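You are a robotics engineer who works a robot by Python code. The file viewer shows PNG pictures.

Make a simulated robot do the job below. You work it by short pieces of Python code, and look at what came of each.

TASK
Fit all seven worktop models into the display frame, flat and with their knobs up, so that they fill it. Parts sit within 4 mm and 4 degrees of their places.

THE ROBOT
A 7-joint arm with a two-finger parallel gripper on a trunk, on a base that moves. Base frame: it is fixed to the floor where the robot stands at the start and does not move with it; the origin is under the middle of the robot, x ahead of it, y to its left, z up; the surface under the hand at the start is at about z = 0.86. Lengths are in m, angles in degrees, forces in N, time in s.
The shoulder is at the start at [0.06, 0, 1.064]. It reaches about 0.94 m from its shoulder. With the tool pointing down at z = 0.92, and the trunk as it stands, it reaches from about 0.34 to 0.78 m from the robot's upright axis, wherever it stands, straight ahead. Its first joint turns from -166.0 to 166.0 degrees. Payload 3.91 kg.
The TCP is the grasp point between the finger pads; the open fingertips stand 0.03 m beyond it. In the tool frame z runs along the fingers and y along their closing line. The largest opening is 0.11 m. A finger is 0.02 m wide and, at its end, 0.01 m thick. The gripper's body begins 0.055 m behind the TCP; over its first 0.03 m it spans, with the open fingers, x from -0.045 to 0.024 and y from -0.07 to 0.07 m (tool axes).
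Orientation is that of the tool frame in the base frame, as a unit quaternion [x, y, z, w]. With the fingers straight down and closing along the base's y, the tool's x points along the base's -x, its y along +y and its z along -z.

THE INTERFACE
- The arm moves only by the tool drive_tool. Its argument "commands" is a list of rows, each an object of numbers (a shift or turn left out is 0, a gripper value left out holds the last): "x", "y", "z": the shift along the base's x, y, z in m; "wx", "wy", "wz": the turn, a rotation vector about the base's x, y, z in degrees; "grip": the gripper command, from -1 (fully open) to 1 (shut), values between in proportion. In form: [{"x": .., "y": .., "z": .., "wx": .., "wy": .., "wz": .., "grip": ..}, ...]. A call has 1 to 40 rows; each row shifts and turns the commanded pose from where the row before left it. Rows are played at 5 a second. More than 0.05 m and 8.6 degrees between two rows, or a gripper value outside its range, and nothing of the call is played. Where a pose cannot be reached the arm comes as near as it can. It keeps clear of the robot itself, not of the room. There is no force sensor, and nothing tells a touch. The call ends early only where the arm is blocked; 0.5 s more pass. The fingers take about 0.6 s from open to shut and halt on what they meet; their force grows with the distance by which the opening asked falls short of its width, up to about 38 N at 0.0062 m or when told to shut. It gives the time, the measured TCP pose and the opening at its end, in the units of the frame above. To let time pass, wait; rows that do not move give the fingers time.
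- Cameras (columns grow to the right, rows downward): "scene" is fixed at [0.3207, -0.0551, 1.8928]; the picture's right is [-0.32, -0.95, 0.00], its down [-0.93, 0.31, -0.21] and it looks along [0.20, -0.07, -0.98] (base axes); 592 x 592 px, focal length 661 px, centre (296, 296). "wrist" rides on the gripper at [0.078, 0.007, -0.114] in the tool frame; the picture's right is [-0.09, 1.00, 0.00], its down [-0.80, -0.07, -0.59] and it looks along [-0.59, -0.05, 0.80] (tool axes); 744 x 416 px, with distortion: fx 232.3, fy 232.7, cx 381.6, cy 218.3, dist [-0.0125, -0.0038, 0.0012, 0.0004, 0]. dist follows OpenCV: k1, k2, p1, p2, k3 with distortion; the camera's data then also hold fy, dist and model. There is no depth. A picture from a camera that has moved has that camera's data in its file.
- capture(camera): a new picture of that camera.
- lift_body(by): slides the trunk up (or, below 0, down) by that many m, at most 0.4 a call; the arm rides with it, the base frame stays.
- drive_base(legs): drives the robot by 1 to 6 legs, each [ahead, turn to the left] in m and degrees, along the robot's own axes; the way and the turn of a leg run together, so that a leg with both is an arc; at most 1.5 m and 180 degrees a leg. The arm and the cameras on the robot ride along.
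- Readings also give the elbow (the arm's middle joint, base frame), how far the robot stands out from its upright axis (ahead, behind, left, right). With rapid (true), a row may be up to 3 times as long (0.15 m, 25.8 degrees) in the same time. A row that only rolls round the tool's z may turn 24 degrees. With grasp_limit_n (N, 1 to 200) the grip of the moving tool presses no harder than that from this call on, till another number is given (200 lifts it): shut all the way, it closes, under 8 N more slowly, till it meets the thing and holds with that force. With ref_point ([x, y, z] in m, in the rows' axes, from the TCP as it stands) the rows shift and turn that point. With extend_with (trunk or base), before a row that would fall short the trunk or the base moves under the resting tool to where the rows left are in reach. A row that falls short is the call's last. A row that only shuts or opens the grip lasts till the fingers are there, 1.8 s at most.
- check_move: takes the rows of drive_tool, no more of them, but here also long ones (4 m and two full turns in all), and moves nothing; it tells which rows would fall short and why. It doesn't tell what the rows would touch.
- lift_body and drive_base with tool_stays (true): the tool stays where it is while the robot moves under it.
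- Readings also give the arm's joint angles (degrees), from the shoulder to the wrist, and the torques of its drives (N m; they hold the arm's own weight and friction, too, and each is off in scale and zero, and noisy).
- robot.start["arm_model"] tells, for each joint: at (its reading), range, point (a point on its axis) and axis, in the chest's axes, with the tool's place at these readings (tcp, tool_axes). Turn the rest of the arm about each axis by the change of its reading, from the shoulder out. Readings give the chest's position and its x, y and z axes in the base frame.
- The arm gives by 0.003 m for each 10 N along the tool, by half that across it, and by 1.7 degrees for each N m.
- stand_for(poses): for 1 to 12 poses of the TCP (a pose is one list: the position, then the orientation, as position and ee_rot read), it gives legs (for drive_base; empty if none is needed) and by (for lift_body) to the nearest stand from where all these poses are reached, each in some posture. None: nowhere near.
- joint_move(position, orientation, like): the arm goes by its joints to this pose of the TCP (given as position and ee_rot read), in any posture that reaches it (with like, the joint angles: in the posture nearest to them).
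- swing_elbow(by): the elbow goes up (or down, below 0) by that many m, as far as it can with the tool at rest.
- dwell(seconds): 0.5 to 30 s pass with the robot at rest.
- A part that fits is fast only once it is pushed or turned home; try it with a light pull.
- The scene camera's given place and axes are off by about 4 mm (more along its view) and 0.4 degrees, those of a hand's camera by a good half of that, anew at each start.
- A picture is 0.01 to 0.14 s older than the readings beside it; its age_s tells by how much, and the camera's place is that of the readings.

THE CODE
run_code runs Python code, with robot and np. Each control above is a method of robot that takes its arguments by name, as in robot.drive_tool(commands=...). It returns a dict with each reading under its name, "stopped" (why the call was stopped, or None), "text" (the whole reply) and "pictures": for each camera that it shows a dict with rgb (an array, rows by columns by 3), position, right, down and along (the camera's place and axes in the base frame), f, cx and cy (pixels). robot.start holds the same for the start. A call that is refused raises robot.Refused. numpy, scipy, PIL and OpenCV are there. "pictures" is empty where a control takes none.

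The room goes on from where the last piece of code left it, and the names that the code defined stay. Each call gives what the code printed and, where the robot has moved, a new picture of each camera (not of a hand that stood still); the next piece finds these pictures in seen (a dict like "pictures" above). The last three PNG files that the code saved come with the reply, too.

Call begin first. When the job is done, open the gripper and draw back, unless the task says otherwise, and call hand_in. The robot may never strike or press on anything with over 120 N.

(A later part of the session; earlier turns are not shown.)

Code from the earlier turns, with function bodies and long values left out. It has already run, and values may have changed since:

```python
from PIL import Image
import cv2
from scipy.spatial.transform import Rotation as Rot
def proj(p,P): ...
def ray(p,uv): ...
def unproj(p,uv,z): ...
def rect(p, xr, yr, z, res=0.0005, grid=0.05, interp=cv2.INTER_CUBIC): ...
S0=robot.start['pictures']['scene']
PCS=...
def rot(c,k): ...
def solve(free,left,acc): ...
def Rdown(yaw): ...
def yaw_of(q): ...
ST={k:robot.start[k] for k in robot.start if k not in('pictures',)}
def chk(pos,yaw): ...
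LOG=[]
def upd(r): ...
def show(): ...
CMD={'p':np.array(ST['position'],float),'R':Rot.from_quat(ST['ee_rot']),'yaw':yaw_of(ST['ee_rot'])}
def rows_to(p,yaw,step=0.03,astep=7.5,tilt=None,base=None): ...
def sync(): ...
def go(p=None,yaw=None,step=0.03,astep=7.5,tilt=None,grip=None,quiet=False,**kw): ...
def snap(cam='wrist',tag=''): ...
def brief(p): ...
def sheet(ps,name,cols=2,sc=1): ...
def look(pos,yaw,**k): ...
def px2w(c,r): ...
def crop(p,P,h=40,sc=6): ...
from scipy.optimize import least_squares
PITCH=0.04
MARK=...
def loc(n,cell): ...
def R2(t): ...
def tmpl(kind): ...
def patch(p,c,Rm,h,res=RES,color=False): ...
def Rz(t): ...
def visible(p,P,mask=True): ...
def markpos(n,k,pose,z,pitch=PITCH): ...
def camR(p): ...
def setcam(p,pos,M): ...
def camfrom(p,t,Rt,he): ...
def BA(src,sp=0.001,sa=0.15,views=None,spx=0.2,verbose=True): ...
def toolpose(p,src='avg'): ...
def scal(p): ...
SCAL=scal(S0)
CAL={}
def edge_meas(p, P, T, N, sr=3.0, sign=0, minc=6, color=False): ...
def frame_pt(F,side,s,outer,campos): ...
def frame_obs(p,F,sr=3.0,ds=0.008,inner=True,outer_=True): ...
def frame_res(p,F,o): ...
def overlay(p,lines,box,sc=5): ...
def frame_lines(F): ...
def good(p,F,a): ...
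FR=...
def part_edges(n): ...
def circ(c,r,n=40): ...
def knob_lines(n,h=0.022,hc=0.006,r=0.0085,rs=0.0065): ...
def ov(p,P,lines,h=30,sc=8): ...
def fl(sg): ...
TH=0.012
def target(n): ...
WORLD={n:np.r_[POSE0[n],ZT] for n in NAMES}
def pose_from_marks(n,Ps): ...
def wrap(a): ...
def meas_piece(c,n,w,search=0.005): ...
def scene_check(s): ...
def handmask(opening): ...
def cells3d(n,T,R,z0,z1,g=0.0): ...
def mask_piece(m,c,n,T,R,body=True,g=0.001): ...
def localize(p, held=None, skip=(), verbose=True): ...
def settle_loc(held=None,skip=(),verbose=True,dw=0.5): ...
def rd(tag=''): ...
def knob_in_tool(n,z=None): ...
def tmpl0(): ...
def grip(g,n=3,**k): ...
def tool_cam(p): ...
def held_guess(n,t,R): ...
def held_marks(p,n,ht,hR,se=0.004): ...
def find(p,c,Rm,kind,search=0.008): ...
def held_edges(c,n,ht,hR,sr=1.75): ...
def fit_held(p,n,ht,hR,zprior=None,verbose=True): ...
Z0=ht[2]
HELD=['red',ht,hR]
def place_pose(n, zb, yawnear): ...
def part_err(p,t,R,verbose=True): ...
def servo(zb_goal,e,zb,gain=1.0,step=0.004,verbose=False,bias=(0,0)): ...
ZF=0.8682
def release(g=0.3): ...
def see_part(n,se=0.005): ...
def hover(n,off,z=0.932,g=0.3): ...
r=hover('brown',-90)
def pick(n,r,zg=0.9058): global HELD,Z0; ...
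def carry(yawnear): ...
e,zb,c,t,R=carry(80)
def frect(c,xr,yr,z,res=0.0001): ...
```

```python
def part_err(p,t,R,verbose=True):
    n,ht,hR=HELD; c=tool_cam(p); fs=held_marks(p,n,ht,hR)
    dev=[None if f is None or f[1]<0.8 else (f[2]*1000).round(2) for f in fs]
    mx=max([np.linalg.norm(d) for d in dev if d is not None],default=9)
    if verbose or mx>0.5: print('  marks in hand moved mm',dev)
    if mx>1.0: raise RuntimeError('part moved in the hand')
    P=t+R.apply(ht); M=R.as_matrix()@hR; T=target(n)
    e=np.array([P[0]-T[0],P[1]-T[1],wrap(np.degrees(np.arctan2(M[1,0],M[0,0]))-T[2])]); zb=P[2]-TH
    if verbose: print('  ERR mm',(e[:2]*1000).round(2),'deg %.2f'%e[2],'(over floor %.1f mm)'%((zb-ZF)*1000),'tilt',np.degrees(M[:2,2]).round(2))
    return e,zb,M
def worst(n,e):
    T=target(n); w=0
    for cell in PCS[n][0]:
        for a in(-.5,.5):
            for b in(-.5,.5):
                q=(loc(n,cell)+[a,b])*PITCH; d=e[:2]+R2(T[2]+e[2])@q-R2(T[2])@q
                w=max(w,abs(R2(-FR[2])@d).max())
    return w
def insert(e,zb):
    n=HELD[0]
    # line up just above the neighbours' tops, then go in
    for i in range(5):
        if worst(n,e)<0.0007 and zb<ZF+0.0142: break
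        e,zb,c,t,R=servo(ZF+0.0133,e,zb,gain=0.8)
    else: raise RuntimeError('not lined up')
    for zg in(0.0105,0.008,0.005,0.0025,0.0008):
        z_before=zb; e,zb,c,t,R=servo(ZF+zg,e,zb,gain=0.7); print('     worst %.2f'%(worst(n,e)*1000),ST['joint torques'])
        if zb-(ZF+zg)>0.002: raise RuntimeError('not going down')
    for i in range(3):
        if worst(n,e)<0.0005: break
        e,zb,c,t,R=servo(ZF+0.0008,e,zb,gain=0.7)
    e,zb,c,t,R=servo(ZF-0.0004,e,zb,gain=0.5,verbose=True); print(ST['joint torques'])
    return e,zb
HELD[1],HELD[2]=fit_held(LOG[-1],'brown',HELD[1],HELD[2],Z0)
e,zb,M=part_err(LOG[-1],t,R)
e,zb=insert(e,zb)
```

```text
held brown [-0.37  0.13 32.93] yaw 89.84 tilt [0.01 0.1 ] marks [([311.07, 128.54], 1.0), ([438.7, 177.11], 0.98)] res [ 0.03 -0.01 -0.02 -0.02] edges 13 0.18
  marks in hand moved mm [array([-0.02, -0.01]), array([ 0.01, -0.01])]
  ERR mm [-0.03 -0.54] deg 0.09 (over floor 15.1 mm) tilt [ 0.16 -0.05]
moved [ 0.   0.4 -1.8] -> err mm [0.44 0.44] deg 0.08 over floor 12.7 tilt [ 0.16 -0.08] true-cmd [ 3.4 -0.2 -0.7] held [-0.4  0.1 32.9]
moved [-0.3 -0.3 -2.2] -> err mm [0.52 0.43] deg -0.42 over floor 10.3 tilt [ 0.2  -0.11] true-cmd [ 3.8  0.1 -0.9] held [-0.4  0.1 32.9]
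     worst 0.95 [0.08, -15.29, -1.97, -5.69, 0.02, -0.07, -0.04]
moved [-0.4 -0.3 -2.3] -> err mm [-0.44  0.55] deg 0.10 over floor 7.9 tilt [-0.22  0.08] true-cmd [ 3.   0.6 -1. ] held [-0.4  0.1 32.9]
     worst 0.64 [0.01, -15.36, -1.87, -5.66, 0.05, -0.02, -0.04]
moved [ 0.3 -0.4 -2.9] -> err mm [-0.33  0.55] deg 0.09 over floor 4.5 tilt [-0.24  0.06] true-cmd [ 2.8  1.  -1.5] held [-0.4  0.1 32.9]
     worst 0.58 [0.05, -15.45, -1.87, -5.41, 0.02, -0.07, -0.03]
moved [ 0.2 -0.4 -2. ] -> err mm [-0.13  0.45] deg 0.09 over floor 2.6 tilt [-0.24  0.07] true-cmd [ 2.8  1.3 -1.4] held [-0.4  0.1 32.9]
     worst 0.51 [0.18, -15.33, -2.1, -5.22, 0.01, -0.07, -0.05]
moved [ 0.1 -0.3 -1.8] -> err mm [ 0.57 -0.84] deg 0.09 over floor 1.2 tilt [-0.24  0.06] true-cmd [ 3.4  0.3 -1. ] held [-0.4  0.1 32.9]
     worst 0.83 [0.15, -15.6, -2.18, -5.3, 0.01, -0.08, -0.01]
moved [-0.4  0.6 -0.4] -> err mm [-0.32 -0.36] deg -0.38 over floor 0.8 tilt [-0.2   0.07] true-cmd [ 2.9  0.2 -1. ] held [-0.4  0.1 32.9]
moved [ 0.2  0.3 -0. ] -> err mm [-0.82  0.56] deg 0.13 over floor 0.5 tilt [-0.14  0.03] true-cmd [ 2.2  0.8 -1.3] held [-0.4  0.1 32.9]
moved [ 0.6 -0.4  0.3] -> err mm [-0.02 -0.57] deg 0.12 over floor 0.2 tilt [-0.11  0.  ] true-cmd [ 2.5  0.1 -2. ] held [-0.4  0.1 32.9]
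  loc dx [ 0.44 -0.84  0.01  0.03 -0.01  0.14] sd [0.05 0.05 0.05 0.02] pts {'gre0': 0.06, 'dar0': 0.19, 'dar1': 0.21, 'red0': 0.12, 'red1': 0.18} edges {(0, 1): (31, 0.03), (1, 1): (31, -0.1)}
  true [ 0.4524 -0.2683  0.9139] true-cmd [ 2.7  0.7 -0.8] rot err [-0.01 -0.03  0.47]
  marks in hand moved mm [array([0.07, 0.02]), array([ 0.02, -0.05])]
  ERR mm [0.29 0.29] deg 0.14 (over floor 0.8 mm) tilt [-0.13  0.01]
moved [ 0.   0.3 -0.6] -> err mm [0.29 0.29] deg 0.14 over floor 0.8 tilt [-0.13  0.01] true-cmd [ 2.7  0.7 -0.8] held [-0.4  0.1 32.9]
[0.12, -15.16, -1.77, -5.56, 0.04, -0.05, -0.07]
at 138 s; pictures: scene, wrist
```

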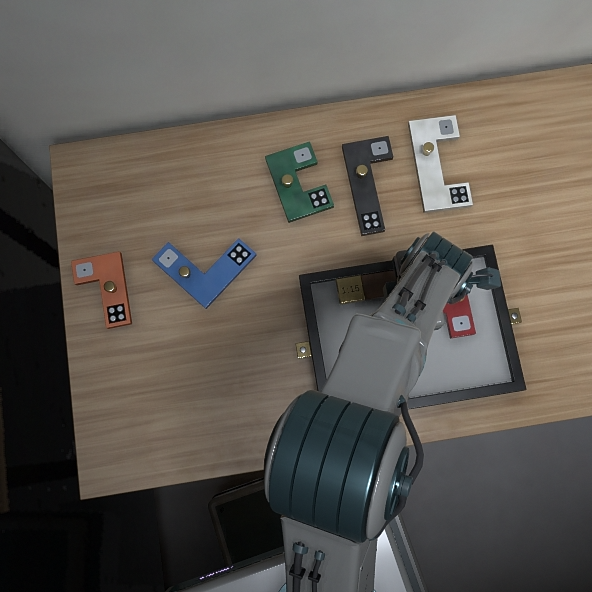

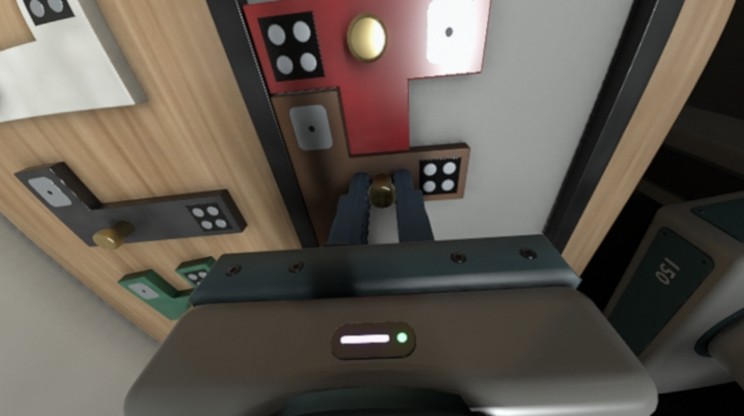

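```python
e,zb,c,t,R=servo(ZF-0.0005,e,zb,gain=0.0); print(ST['joint torques'])
release()
go([0.56,0.24,1.0],-97,quiet=True); robot.dwell(seconds=0.5)
s=snap('scene'); o=scene_check(s); show()
```

```text
moved [-0.  -0.  -1.3] -> err mm [0.24 0.31] deg 0.15 over floor 0.1 tilt [-0.12  0.03] true-cmd [ 2.7  0.7 -0.2] held [-0.4  0.1 32.9]
[0.31, -14.94, -1.57, -4.93, 0.09, -0.03, -0.02]
green [ 0.7054 -0.1601  0.3564] diff mm/deg [-0.06  0.07  0.01] len err 0.17
dark [ 0.6816 -0.2788 -8.1683] diff mm/deg [-0.08 -0.09 -0.01] len err 0.15
white [  0.6835  -0.3944 -11.5189] diff mm/deg [ 0.03 -0.    0.04] len err 0.19
orange [ 0.6292  0.1582 -7.5703] diff mm/deg [ 0.06 -0.01 -0.02] len err 0.06
blue [ 0.6143  0.0409 29.0408] diff mm/deg [ 0.13  0.02 -0.07] len err 0.16
red [  0.4381  -0.347  170.4575] diff mm/deg [-0.29 -0.04  0.1 ] len err -0.32
brown [  0.4521  -0.2678 169.9981] diff mm/deg [ 0.05  0.44 -0.2 ] len err 0.22
pos [0.5588, 0.2252, 0.9931] yaw -94.66 q [0.735, 0.676, 0.049, -0.006] open 0.0382 J [-65.9, 48.5, -65.3, 95.5, 52.3, 65.2, 81.1] elbow [0.2137, 0.2541, 1.3062] chest [0.0004, -0.0035, 1.0634] stop None
at 147 s; pictures: scene, wrist
```

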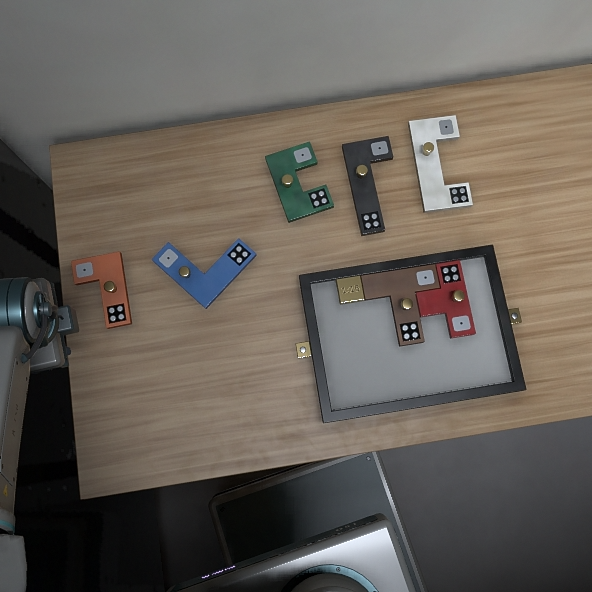

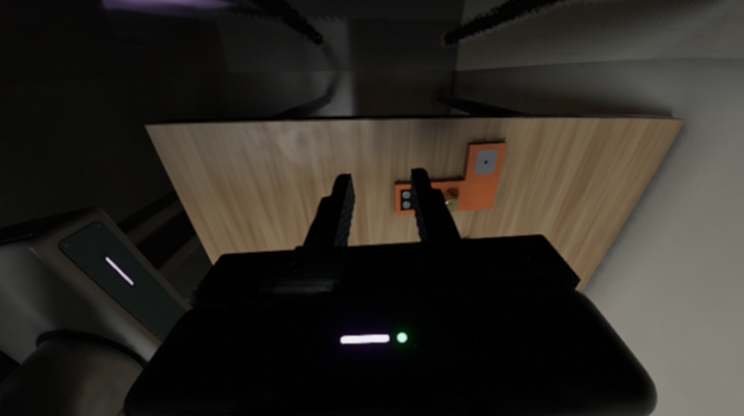

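```python
print(ST['joint torques'])
r=upd(robot.drive_tool(commands=[dict(y=-0.025)]*5)); CMD['p']=CMD['p']+[0,-0.125,0]
upd(robot.dwell(seconds=0.5)); show(); print(ST['joint torques'], CMD['p'],CMD['yaw'])
def gam(im,g=0.4): return (255*(im/255.)**g).astype(np.uint8)
p=snap(); Image.fromarray(gam(p['rgb'])).resize((1488,832)).save('a.png'); Image.fromarray(gam(S0['rgb'])).resize((1184,1184)).save('b.png')
```

```text
[-12.49, -20.86, -1.55, -19.3, 5.7, -0.94, 1.18]
pos [0.5598, 0.1167, 1.0007] yaw -96.65 q [0.747, 0.665, 0.001, 0.001] open 0.0382 J [-57.7, 46.8, -67.8, 98.9, 46.9, 67.8, 73.2] elbow [0.2446, 0.2251, 1.3142] chest [-0.0004, 0.0011, 1.0634] stop None
[0.17, -14.81, -6.6, -5.03, 0.04, -0.04, -0.03] [0.56  0.115 1.   ] -97
at 149 s; pictures: scene, wrist, a.png, b.png
```

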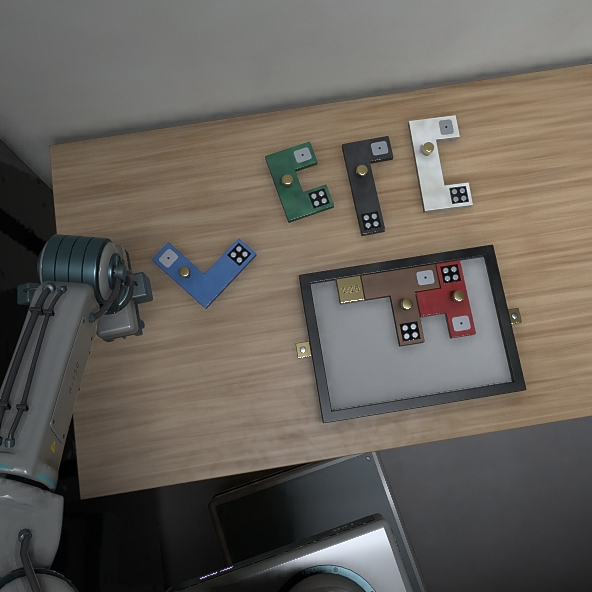

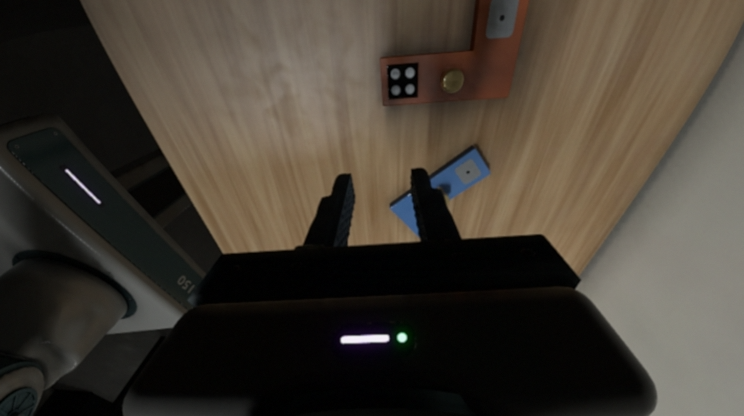

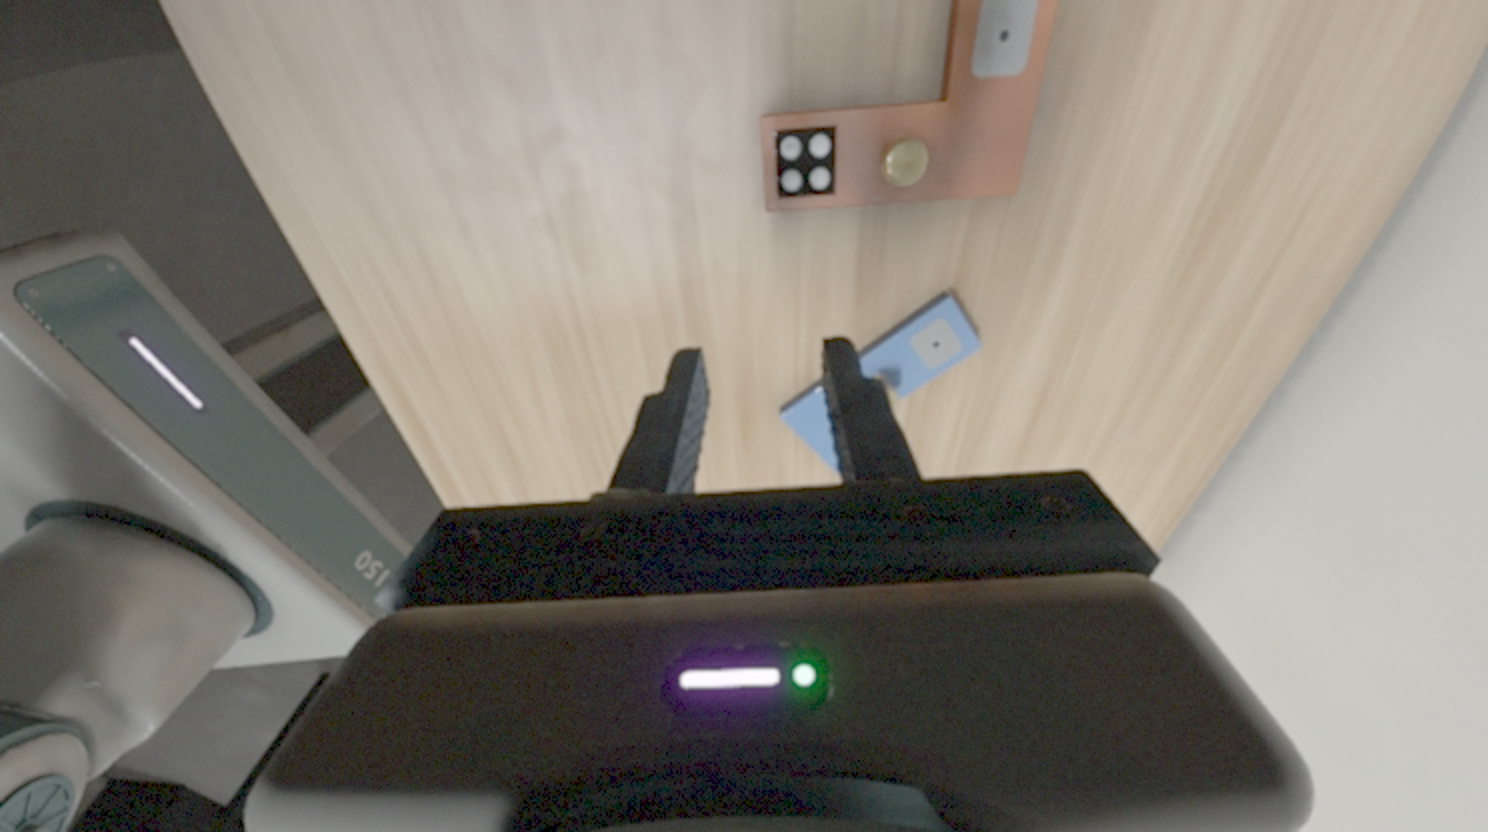

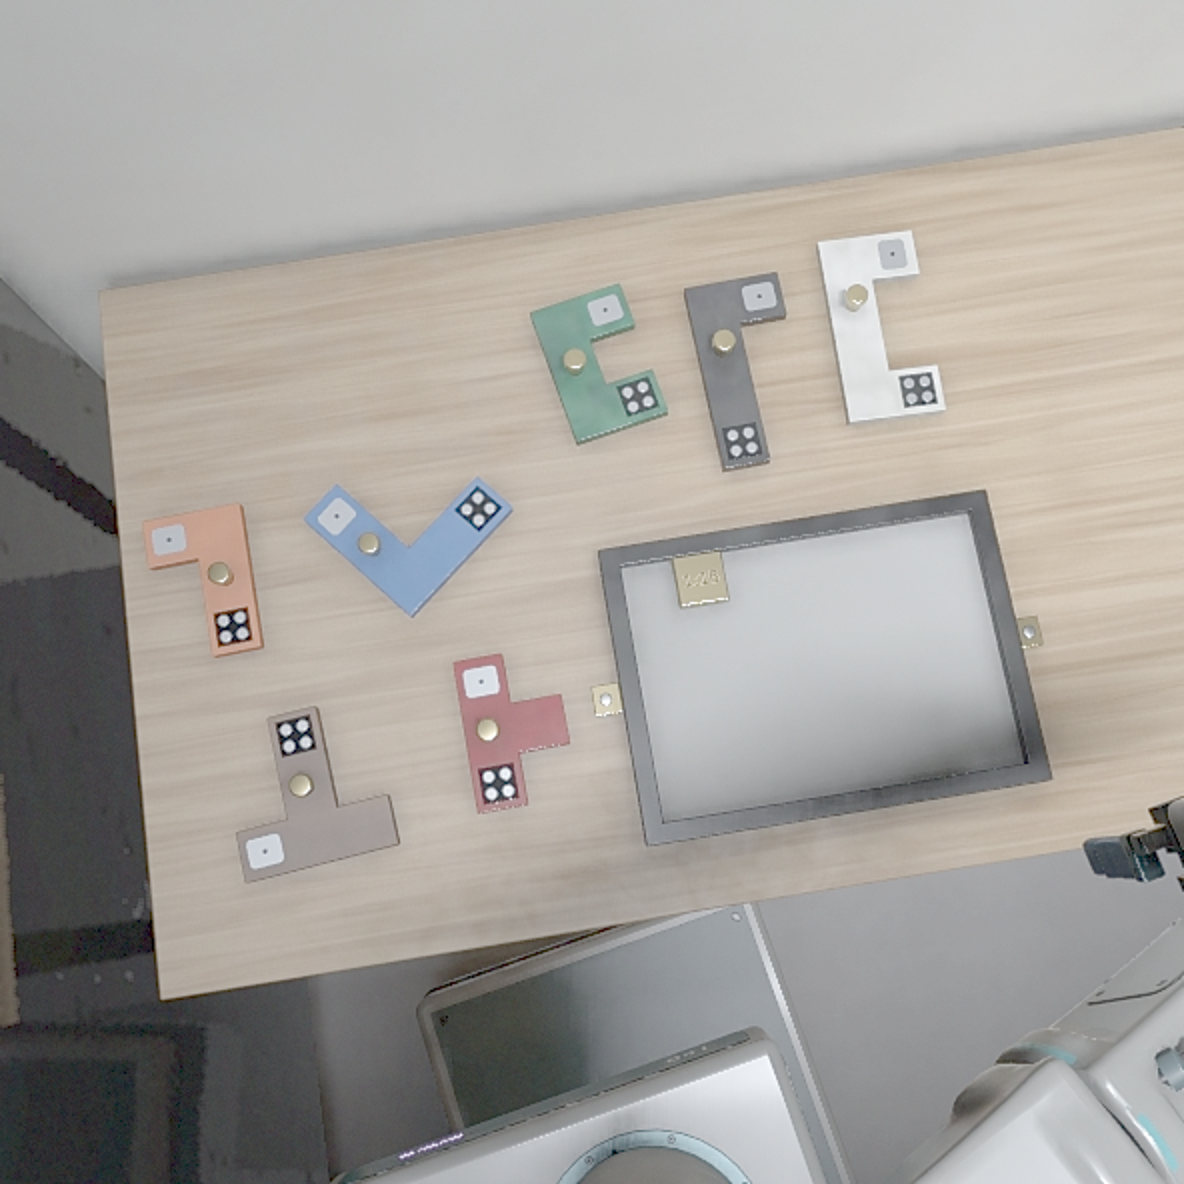

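```python
for n in('red','brown'): WORLD[n][:3]=o[n]
def wall_gap(p,yaw):
    R=Rdown(yaw); pts=np.array([[0.105,0.03,-0.114],[0.105,-0.02,-0.114],[0.035,0.08,-0.09],[0.035,-0.08,-0.09],[-0.05,0.08,-0.09],[-0.05,-0.08,-0.09]])
    P=np.asarray(p)+R.apply(pts)
    left=(0.325+0.173*(0.57-P[:,0])-P[:,1]).min(); back=(0.838+0.173*(P[:,1]+0.15)-P[:,0]).min()
    return min(left,back)
_go=go
def go(p=None,yaw=None,**k):
    p=np.array(CMD['p'] if p is None else p,float); yaw=CMD['yaw'] if yaw is None else yaw
    g=min(wall_gap(CMD['p']+(p-CMD['p'])*s,CMD['yaw']+(yaw-CMD['yaw'])*s) for s in np.linspace(0,1,30))
    if g<0.015: raise RuntimeError('too near a wall %.3f'%g)
    r=_go(p,yaw,**k)
    d=np.linalg.norm(ST['position']-CMD['p']); a=np.degrees((Rot.from_quat(ST['ee_rot'])*CMD['R'].inv()).magnitude())
    if d>0.009 or a>1.5: show(); raise RuntimeError('off its aim %.4f %.1f'%(d,a))
    return r
t,R,c=localize(p)
print('finger mask check',np.abs(p['rgb'][325:355,335:412].astype(int)-LOG[-12]['rgb'][325:355,335:412]).mean())
def led(im):
    g=im[328:348,393:412,1].astype(float); g=np.clip(g-0.7*g.max(),0,None); Y,X=np.mgrid[328:348,393:412]; return (g*X).sum()/g.sum(),(g*Y).sum()/g.sum()
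print(led(p['rgb']),led(LOG[0]['rgb']))
r=hover('orange',-90)
```

```text
loc dx [ 0.33  0.77 -0.3  -0.03 -0.    0.02] sd [0.18 0.21 0.27 0.05] pts {'ora0': 0.12, 'ora1': 0.22, 'blu0': 0.17} edges {}
finger mask check 24.865656565656565
(np.float64(401.5611483007209), np.float64(337.05342430484035)) (np.float64(401.5619036570865), np.float64(337.0446622777762))
  knob-tcp mm [-1.9 -0.1] z 0.9323 marks [[0.4, -1.7]] open 0.0382
pos [0.6305, 0.1565, 0.9318] yaw -97.13 q [0.75, 0.662, 0.001, 0.001] open 0.0382 J [-49.2, 59.0, -59.9, 83.1, 52.8, 68.5, 79.0] elbow [0.3031, 0.234, 1.245] chest [-0.0004, 0.0012, 1.0635] stop None
at 152 s; pictures: scene, wrist
```

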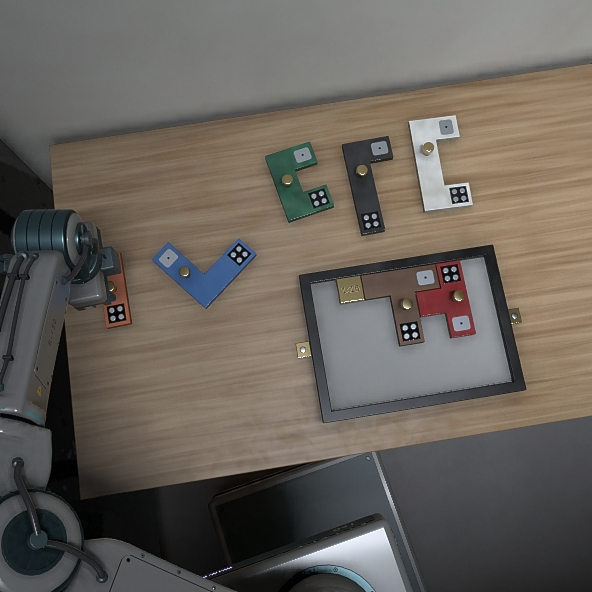

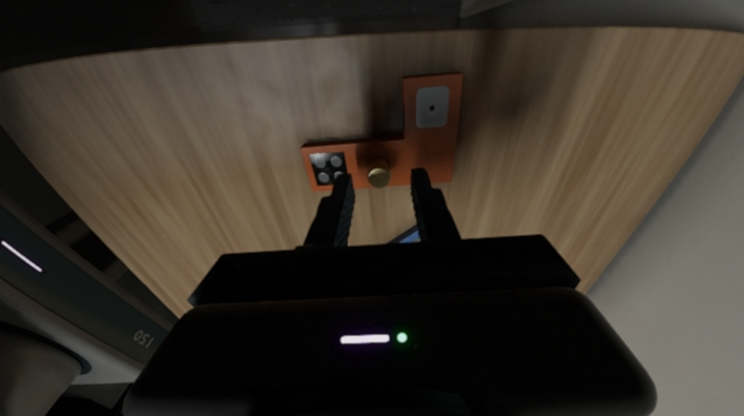

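```python
pick('orange',r); print(ST['joint torques'])
```

```text
knob-tcp mm [-0.9 -0.6] z 0.9090 marks [[0.5, -0.1], [0.5, 0.2]] open 0.0382
  knob-tcp mm [ 0.4 -0.6] z 0.9054 marks [[0.0, -0.4], [0.3, -0.0]] open 0.0382
  opening 0.0166
  loc dx [0. 0. 0. 0. 0. 0.] sd [0.6  0.6  0.6  0.07] pts {} edges {}
  Z0 0.033230218153902695
  held orange [-0.74  0.   33.53] yaw 90.58 tilt [-0.2  -0.01] marks [([442.97, 117.91], 1.0), ([325.78, 185.28], 0.96)] res [ 0.02 -0.03  0.01  0.01] edges 12 0.12
  held orange [-0.77 -0.   33.62] yaw 90.58 tilt [-0.16 -0.  ] marks [([442.93, 117.91], 1.0), ([325.79, 185.27], 0.96)] res [-0.   -0.02  0.04 -0.  ] edges 10 0.21
pos [0.6309, 0.1596, 0.9371] yaw -97.13 q [0.75, 0.662, 0.001, 0.0] open 0.0166 J [-49.7, 58.8, -60.5, 83.3, 52.9, 69.0, 79.0] elbow [0.3043, 0.2317, 1.2467] chest [0.0001, -0.0, 1.0634] stop None
[0.19, -19.23, -8.01, -4.6, 0.06, -0.12, -0.06]
at 158 s; pictures: scene, wrist
```

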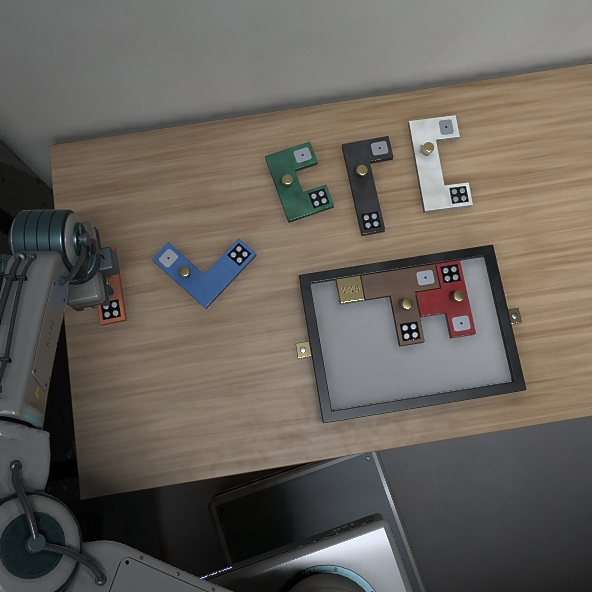

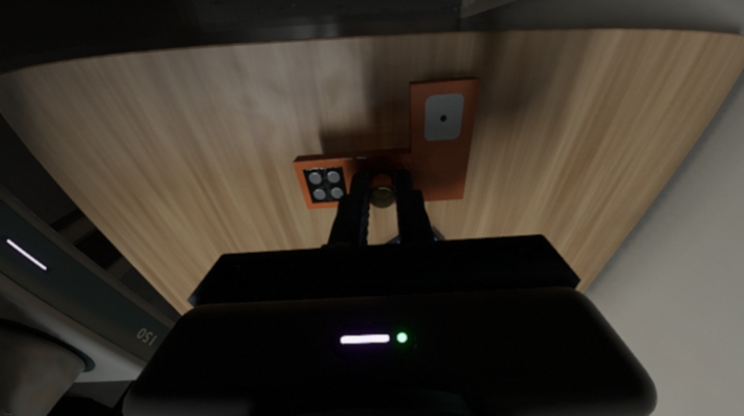

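```python
e,zb,c,t,R=carry(80)
```

```text
[ 0.47236023 -0.15071358  0.94361578] 80.77776851766271
  loc dx [ 0.55 -0.04  0.13 -0.01  0.09 -0.18] sd [0.09 0.12 0.07 0.02] pts {'gre0': 0.08, 'gre1': 0.12, 'dar1': 0.26} edges {(0, 1): (21, -0.05), (1, 1): (18, -0.04), (3, 0): (12, 0.07), (3, 1): (13, 0.06)}
  true [ 0.4772 -0.151   0.9417] true-cmd [ 4.9 -0.3 -2. ] rot err [ 0.06 -0.08  0.2 ]
  marks in hand moved mm [array([-0.03, -0.03]), array([-0.05, -0.36])]
  ERR mm [ 4.91 -0.27] deg 0.20 (over floor 27.8 mm) tilt [-0.05  0.1 ]
pos [0.4756, -0.1509, 0.9416] yaw 81.24 q [-0.651, 0.759, -0.001, 0.002] open 0.0166 J [-3.5, 27.1, -28.6, 116.2, 19.5, 41.2, -118.3] elbow [0.2653, -0.0037, 1.3877] chest [0.0005, -0.0009, 1.0646] stop None
moved [-4.4  0.2 -7. ] -> err mm [-0.7   0.22] deg 0.22 over floor 19.6 tilt [-0.06  0.11] true-cmd [ 3.7 -0.1 -3.1] held [-0.8 -0.  33.6]
moved [ 0.6 -0.2 -2.3] -> err mm [-0.05  0.61] deg -0.28 over floor 16.9 tilt [-0.09  0.11] true-cmd [ 3.7  0.5 -3.5] held [-0.8 -0.  33.6]
  loc dx [-0.17 -1.    0.03 -0.04  0.01 -0.05] sd [0.08 0.12 0.07 0.02] pts {'gre0': 0.04, 'gre1': 0.17, 'dar1': 0.23} edges {(0, 1): (21, -0.05), (1, 1): (24, -0.04), (3, 0): (13, 0.1), (3, 1): (13, 0.05)}
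  true [ 0.4727 -0.1513  0.9293] true-cmd [ 4.  -0.1 -2.9] rot err [ 0.09 -0.11 -0.15]
  marks in hand moved mm [array([-0.04, -0.03]), array([ 0.01, -0.35])]
  ERR mm [ 0.36 -0.57] deg -0.27 (over floor 15.5 mm) tilt [-0.09  0.07]
moved [ 0.  -0.6 -2.1] -> err mm [ 0.36 -0.57] deg -0.27 over floor 15.5 tilt [-0.09  0.07] true-cmd [ 4.  -0.1 -2.9] held [-0.8 -0.  33.6]
at 170 s; pictures: scene, wrist
```

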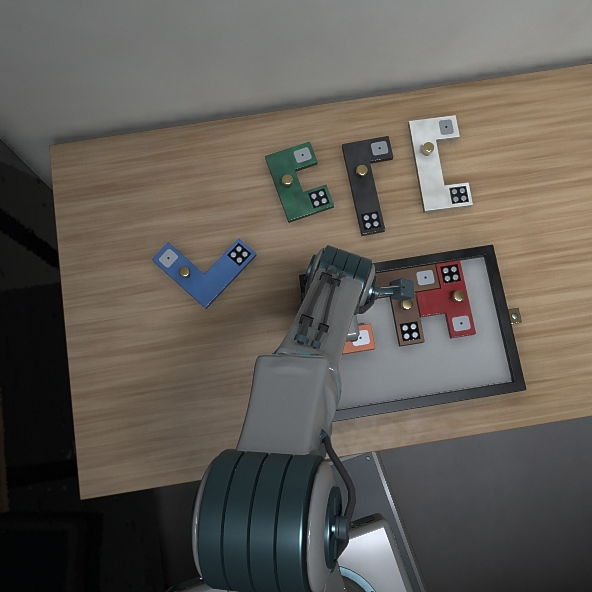

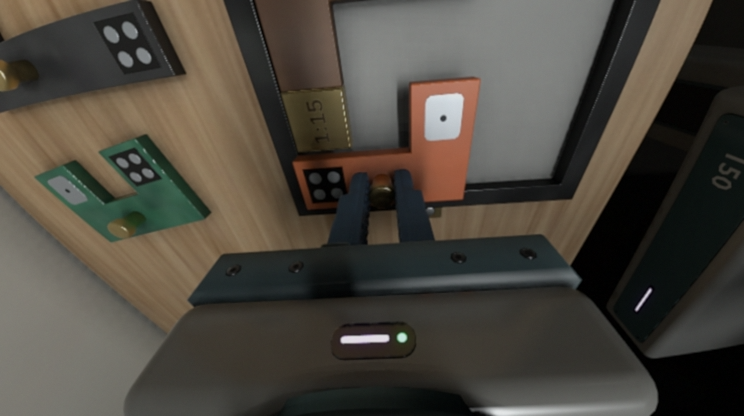

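```python
def refit(p):
    n,ht,hR=HELD; c=tool_cam(p); fs=held_marks(p,n,ht,hR)
    if any(f is None or f[1]<0.9 for f in fs): print('no refit'); return
    Q=np.array([np.r_[loc(n,MARK[n][k])*PITCH,0] for k in(0,1)]); U=np.array([f[0] for f in fs])
    def pose(x): return ht+x[:3],Rot.from_rotvec([0,0,x[3]],degrees=True).as_matrix()@hR
    def res(x):
        t,R=pose(x); return np.r_[((proj(c,t+Q@R.T)-U)/0.12).ravel(),x[2]/0.0003]
    s=least_squares(res,np.zeros(4),x_scale=[1e-3]*3+[0.3]); HELD[1],HELD[2]=pose(s.x); print('  refit',(s.x*[1000,1000,1000,1]).round(2))
refit(LOG[-1]); e,zb,M=part_err(LOG[-1],t,R)
e,zb=insert(e,zb)
```

```text
refit [-0.14  0.06 -0.12 -0.2 ]
  marks in hand moved mm [array([0.01, 0.  ]), array([-0.02, -0.01])]
  ERR mm [ 0.33 -0.43] deg -0.07 (over floor 15.6 mm) tilt [-0.09  0.07]
moved [-0.3  0.3 -2.3] -> err mm [-0.49 -0.07] deg -0.08 over floor 13.9 tilt [-0.08  0.09] true-cmd [ 3.5 -0.1 -2.3] held [-0.9  0.1 33.5]
moved [ 0.3  0.  -3.4] -> err mm [0.13 1.09] deg 0.46 over floor 10.2 tilt [-0.04  0.09] true-cmd [ 3.8  1.  -2.5] held [-0.9  0.1 33.5]
     worst 1.58 [0.09, -14.11, -1.65, -5.32, -0.01, -0.03, -0.03]
moved [-0.1 -0.8 -2.2] -> err mm [ 0.11 -0.87] deg -0.02 over floor 8.5 tilt [-0.08  0.06] true-cmd [ 3.8 -0.2 -2.1] held [-0.9  0.1 33.5]
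     worst 0.86 [-0.02, -14.15, -1.88, -5.5, -0.04, -0.04, 0.01]
moved [-0.1  0.6 -3.5] -> err mm [ 0.24 -0.85] deg -0.04 over floor 4.8 tilt [-0.08  0.08] true-cmd [ 4.1 -0.8 -2.3] held [-0.9  0.1 33.5]
     worst 0.84 [-0.01, -14.23, -1.75, -5.25, -0.03, -0.03, -0.03]
moved [-0.2  0.6 -2.3] -> err mm [0.66 0.05] deg -0.06 over floor 2.1 tilt [-0.08  0.06] true-cmd [ 4.6 -0.5 -2.6] held [-0.9  0.1 33.5]
     worst 0.66 [0.1, -14.45, -1.51, -5.22, 0.0, -0.03, -0.05]
moved [-0.5 -0.  -1.3] -> err mm [-0.48  0.53] deg -0.05 over floor 1.2 tilt [-0.07  0.08] true-cmd [ 4.   0.  -2.3] held [-0.9  0.1 33.5]
     worst 0.62 [0.1, -14.31, -1.68, -5.34, 0.03, -0.03, -0.05]
moved [ 0.3 -0.4 -0.4] -> err mm [-0.33  0.49] deg -0.04 over floor 0.6 tilt [-0.05  0.07] true-cmd [ 3.8  0.4 -2.4] held [-0.9  0.1 33.5]
  loc dx [ 1.15 -0.14  0.6   0.   -0.01 -0.04] sd [0.07 0.1  0.06 0.02] pts {'gre0': 0.07, 'gre1': 0.13, 'dar1': 0.26} edges {(0, 1): (21, -0.02), (1, 1): (24, -0.04), (3, 0): (13, 0.07), (3, 1): (18, 0.11)}
  true [ 0.4718 -0.1513  0.9139] true-cmd [ 3.4 -0.2 -1.8] rot err [ 0.    0.01 -0.09]
  marks in hand moved mm [array([0.02, 0.01]), array([-0.02,  0.01])]
  ERR mm [-0.61 -0.41] deg -0.08 (over floor 0.2 mm) tilt [0.03 0.16]
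moved [ 0.2 -0.2 -1. ] -> err mm [-0.61 -0.41] deg -0.08 over floor 0.2 tilt [0.03 0.16] true-cmd [ 3.4 -0.2 -1.8] held [-0.9  0.1 33.5]
[0.14, -14.26, -1.49, -4.94, 0.05, -0.1, -0.03]
at 179 s; pictures: scene, wrist
```

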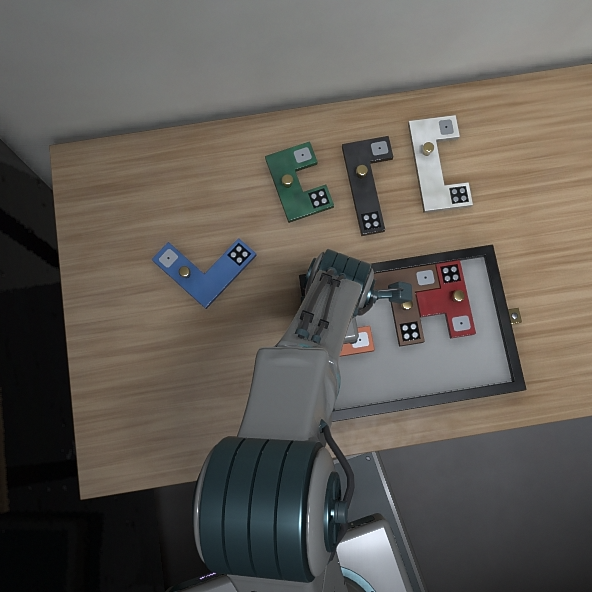

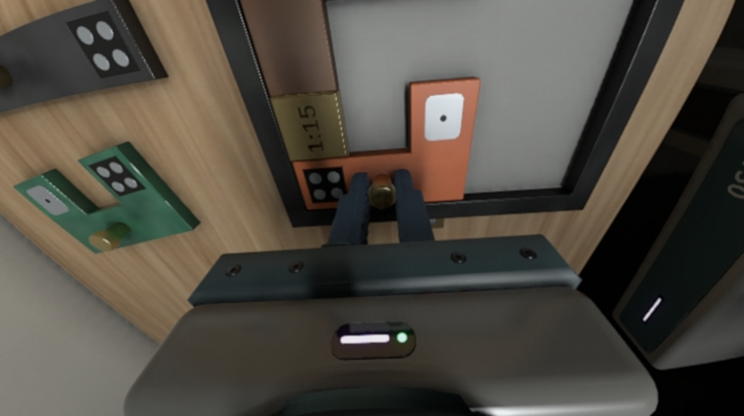

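```python
def finetune(e,zb,tol=0.00045,N=5):
    for i in range(N):
        if worst(HELD[0],e)<tol and zb<ZF+0.0006: break
        e,zb,c,t,R=servo(zb-min(max(zb-ZF,0),0.001)*0.7,e,zb,gain=0.6)
    print('worst %.2f'%(worst(HELD[0],e)*1000),ST['joint torques']); return e,zb
e,zb=finetune(e,zb)
```

```text
moved [ 0.4  0.2 -0.1] -> err mm [ 0.47 -0.71] deg -0.07 over floor 0.5 tilt [-0.08  0.1 ] true-cmd [ 4.  -0.8 -1.4] held [-0.9  0.1 33.5]
moved [-0.3  0.4 -0.4] -> err mm [0.06 0.56] deg -0.04 over floor 0.3 tilt [-0.05  0.1 ] true-cmd [ 3.9  0.  -1.2] held [-0.9  0.1 33.5]
moved [-0.  -0.3 -0.2] -> err mm [0.12 0.52] deg -0.06 over floor 0.3 tilt [-0.05  0.09] true-cmd [ 4.   0.3 -1. ] held [-0.9  0.1 33.5]
moved [-0.1 -0.3 -0.2] -> err mm [0.12 0.52] deg -0.06 over floor 0.3 tilt [-0.05  0.1 ] true-cmd [ 4.1  0.6 -0.8] held [-0.9  0.1 33.5]
moved [-0.1 -0.3 -0.2] -> err mm [-0.19 -0.59] deg 0.38 over floor 0.1 tilt [0.05 0.07] true-cmd [ 3.9 -0.2 -0.8] held [-0.9  0.1 33.5]
worst 1.01 [0.33, -14.1, -1.64, -4.86, -0.02, -0.1, -0.08]
at 183 s; pictures: scene, wrist
```

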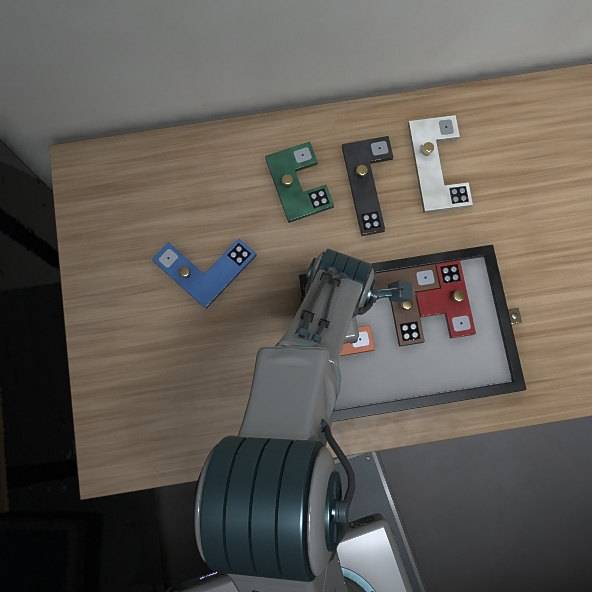

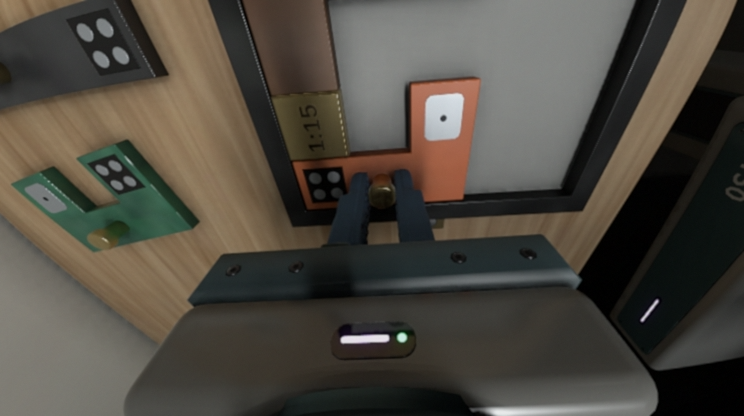

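```python
for i in range(4):
    e,zb,c,t,R=servo(zb,e,zb,gain=0.6,bias=(0.0001,0.0004))
    if abs(e[2])<0.2 and -0.0002<e[1]<0.0007 and abs(e[0])<0.0005: break
```

```text
moved [0.2 0.6 0. ] -> err mm [0.22 0.31] deg -0.11 over floor 0.4 tilt [0.01 0.06] true-cmd [ 4.1  0.1 -0.5] held [-0.9  0.1 33.5]
at 184 s; pictures: scene, wrist
```

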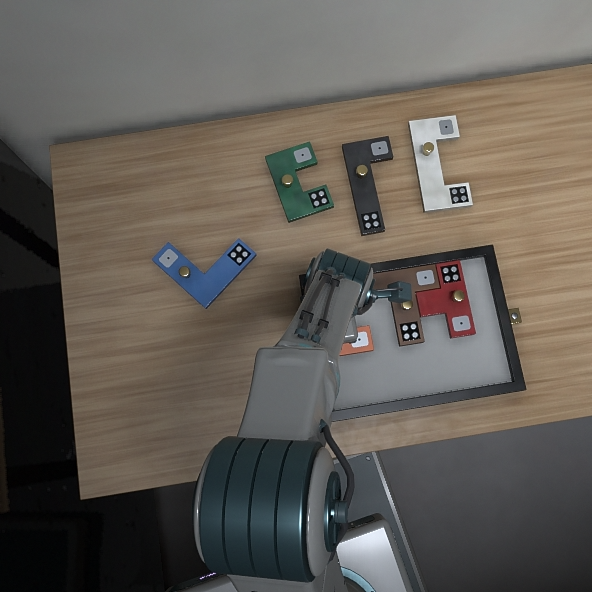

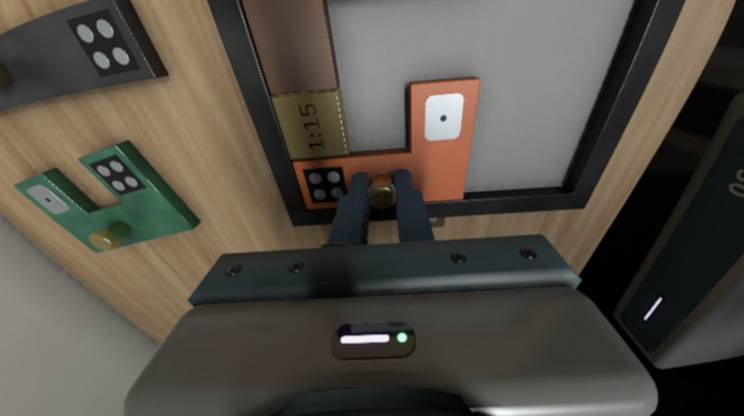

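```python
release()
def aside(yaw=None):
    go([0.50,0.07,0.99],yaw,quiet=True); robot.dwell(seconds=0.5)
    s=snap('scene'); o=scene_check(s)
    for n in o:
        if WORLD[n][3]>0.876:
            WORLD[n][:3]=o[n]; d=o[n]-target(n); d[2]=wrap(d[2]); print('   ',n,'off place (frame axes) mm',(R2(-FR[2])@d[:2]*1000).round(2),'deg %.2f'%d[2])
    Image.fromarray(rect(scal(s),(0.26,0.58),(-0.46,-0.07),ZF+TH,0.0004,grid=0)).save('a.png')
    return o
o=aside()
r=hover('green',90)
```

```text
green [ 0.7054 -0.1601  0.3528] diff mm/deg [-0.06  0.07  0.01] len err 0.17
dark [ 0.6816 -0.2788 -8.1662] diff mm/deg [-0.08 -0.08 -0.01] len err 0.16
white [  0.6835  -0.3944 -11.5119] diff mm/deg [0.03 0.   0.05] len err 0.20
blue [ 0.6143  0.0409 29.0486] diff mm/deg [ 0.12  0.03 -0.06] len err 0.18
red [  0.4381  -0.347  170.4522] diff mm/deg [ 0.    0.   -0.01] len err -0.33
brown [  0.4521  -0.2678 170.0042] diff mm/deg [-0.    0.01  0.01] len err 0.22
orange [ 4.727000e-01 -1.497000e-01  1.701213e+02] diff mm/deg [ 0.2   0.25 -0.08] len err -0.05
    red off place (frame axes) mm [-0.35 -0.03] deg 0.25
    brown off place (frame axes) mm [-0.03  0.45] deg -0.19
    orange off place (frame axes) mm [0.15 0.28] deg -0.08
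  knob-tcp mm [-4.1  0.3] z 0.9301 marks [[-0.4, 0.2], [-0.7, 0.1]] open 0.0386
pos [0.7091, -0.1596, 0.9296] yaw 90.16 q [0.708, -0.706, -0.001, 0.002] open 0.0386 J [3.8, 57.4, -21.5, 58.9, 19.4, 67.1, -113.9] elbow [0.3983, -0.0366, 1.2395] chest [-0.0003, 0.0005, 1.0654] stop None
at 194 s; pictures: scene, wrist, a.png
```

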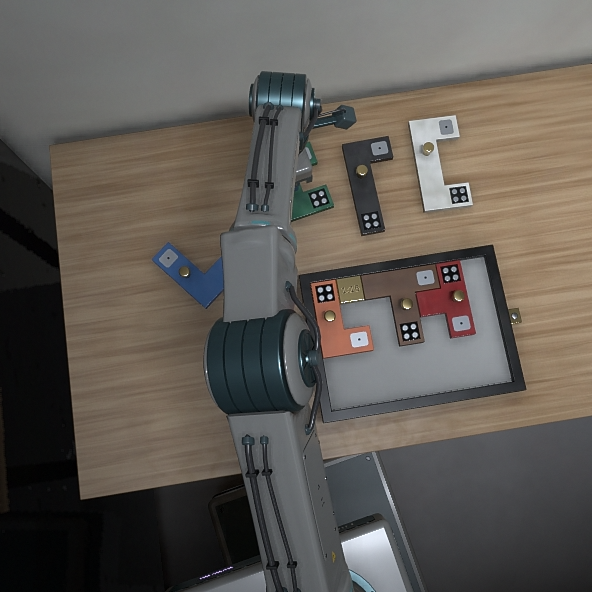

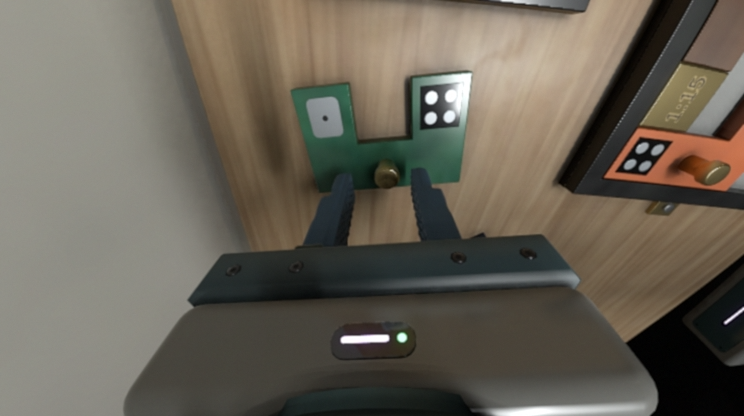

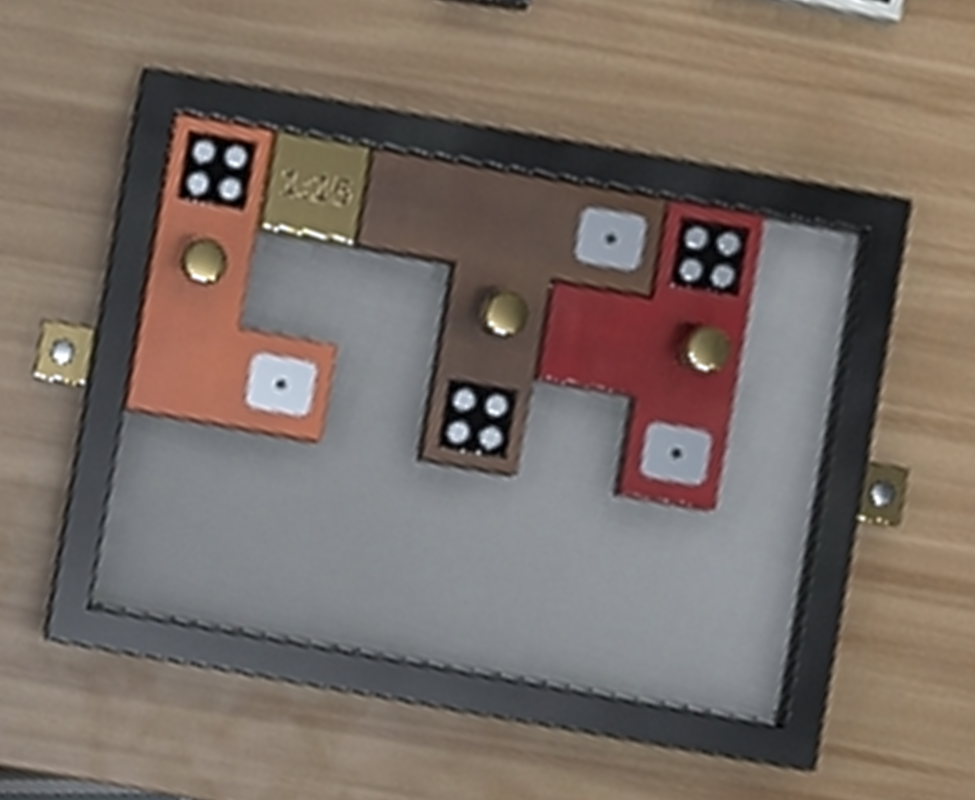

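```python
pick('green',r)
e,zb,c,t,R=carry(-100)
```

```text
knob-tcp mm [ 1.5 -0.2] z 0.9118 marks [[0.4, -0.7], [0.1, -0.8]] open 0.0386
  knob-tcp mm [-0.5  0.4] z 0.9064 marks [[-1.1, -0.2], [-1.2, -0.2]] open 0.0386
  opening 0.0167
  loc dx [ 0.37  1.02 -0.11  0.   -0.01 -0.02] sd [0.44 0.3  0.36 0.07] pts {'ora1': 0.02} edges {(3, 1): (15, 0.04)}
  Z0 0.034087212330360425
  held green [-0.29  0.12 34.46] yaw -89.69 tilt [-0.3   0.33] marks [([311.87, 127.28], 1.0), ([442.65, 116.36], 0.92)] res [ 0.02 -0.01 -0.11 -0.03] edges 12 0.28
  held green [-0.3   0.12 34.46] yaw -89.73 tilt [-0.3   0.13] marks [([311.87, 127.28], 1.0), ([442.63, 116.37], 0.92)] res [ 0.05 -0.01 -0.07 -0.03] edges 15 0.19
pos [0.7054, -0.1585, 0.9354] yaw 90.81 q [0.712, -0.702, -0.002, 0.002] open 0.0167 J [4.0, 56.2, -20.8, 60.1, 18.6, 66.9, -114.2] elbow [0.3914, -0.035, 1.2458] chest [-0.0, 0.0004, 1.0654] stop None
[ 0.41937562 -0.22166278  0.9444615 ] -99.5339104281029
  loc dx [ 0.72  0.6   0.5   0.02  0.02 -0.08] sd [0.08 0.08 0.09 0.02] pts {'dar0': 0.08, 'dar1': 0.11, 'ora0': 0.3, 'ora1': 0.14} edges {(0, 1): (35, -0.09), (1, 1): (34, 0.05), (3, 0): (7, 0.24)}
  true [ 0.4219 -0.2215  0.9432] true-cmd [ 2.5  0.2 -1.2] rot err [0.01 0.05 0.13]
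  marks in hand moved mm [array([-0.07,  0.03]), array([ 0.15, -0.01])]
  ERR mm [2.45 0.19] deg 0.13 (over floor 28.6 mm) tilt [ 0.12 -0.32]
pos [0.4206, -0.2221, 0.9427] yaw -99.24 q [0.762, 0.648, 0.0, 0.0] open 0.0167 J [-20.4, 42.4, -67.8, 119.8, 50.5, 54.0, 23.1] elbow [0.324, 0.0623, 1.3347] chest [0.0001, -0.0008, 1.0635] stop None
moved [-2.2 -0.2 -7.8] -> err mm [-1.18  1.75] deg 0.12 over floor 20.2 tilt [ 0.11 -0.35] true-cmd [ 1.   1.9 -1.8] held [-0.3  0.1 34.5]
moved [ 1.1 -1.6 -2.9] -> err mm [ 0.19 -0.81] deg 0.12 over floor 17.2 tilt [ 0.14 -0.32] true-cmd [ 1.4  0.9 -1.9] held [-0.3  0.1 34.5]
  loc dx [-0.37 -0.46 -0.65 -0.02  0.06  0.08] sd [0.08 0.09 0.08 0.02] pts {'dar0': 0.2, 'dar1': 0.37, 'ora0': 1.1} edges {(0, 1): (32, 0.06), (1, 1): (32, 0.01), (3, 0): (5, -0.18)}
  true [ 0.4202 -0.2224  0.929 ] true-cmd [ 2.1  0.3 -2.3] rot err [-0.15  0.09  0.16]
  marks in hand moved mm [array([-0.11,  0.03]), array([ 0.18, -0.01])]
  ERR mm [ 0.75 -0.84] deg -0.18 (over floor 14.4 mm) tilt [ 0.17 -0.17]
moved [-0.2  0.7 -2.4] -> err mm [ 0.75 -0.84] deg -0.18 over floor 14.4 tilt [ 0.17 -0.17] true-cmd [ 2.1  0.3 -2.3] held [-0.3  0.1 34.5]
at 213 s; pictures: scene, wrist
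```

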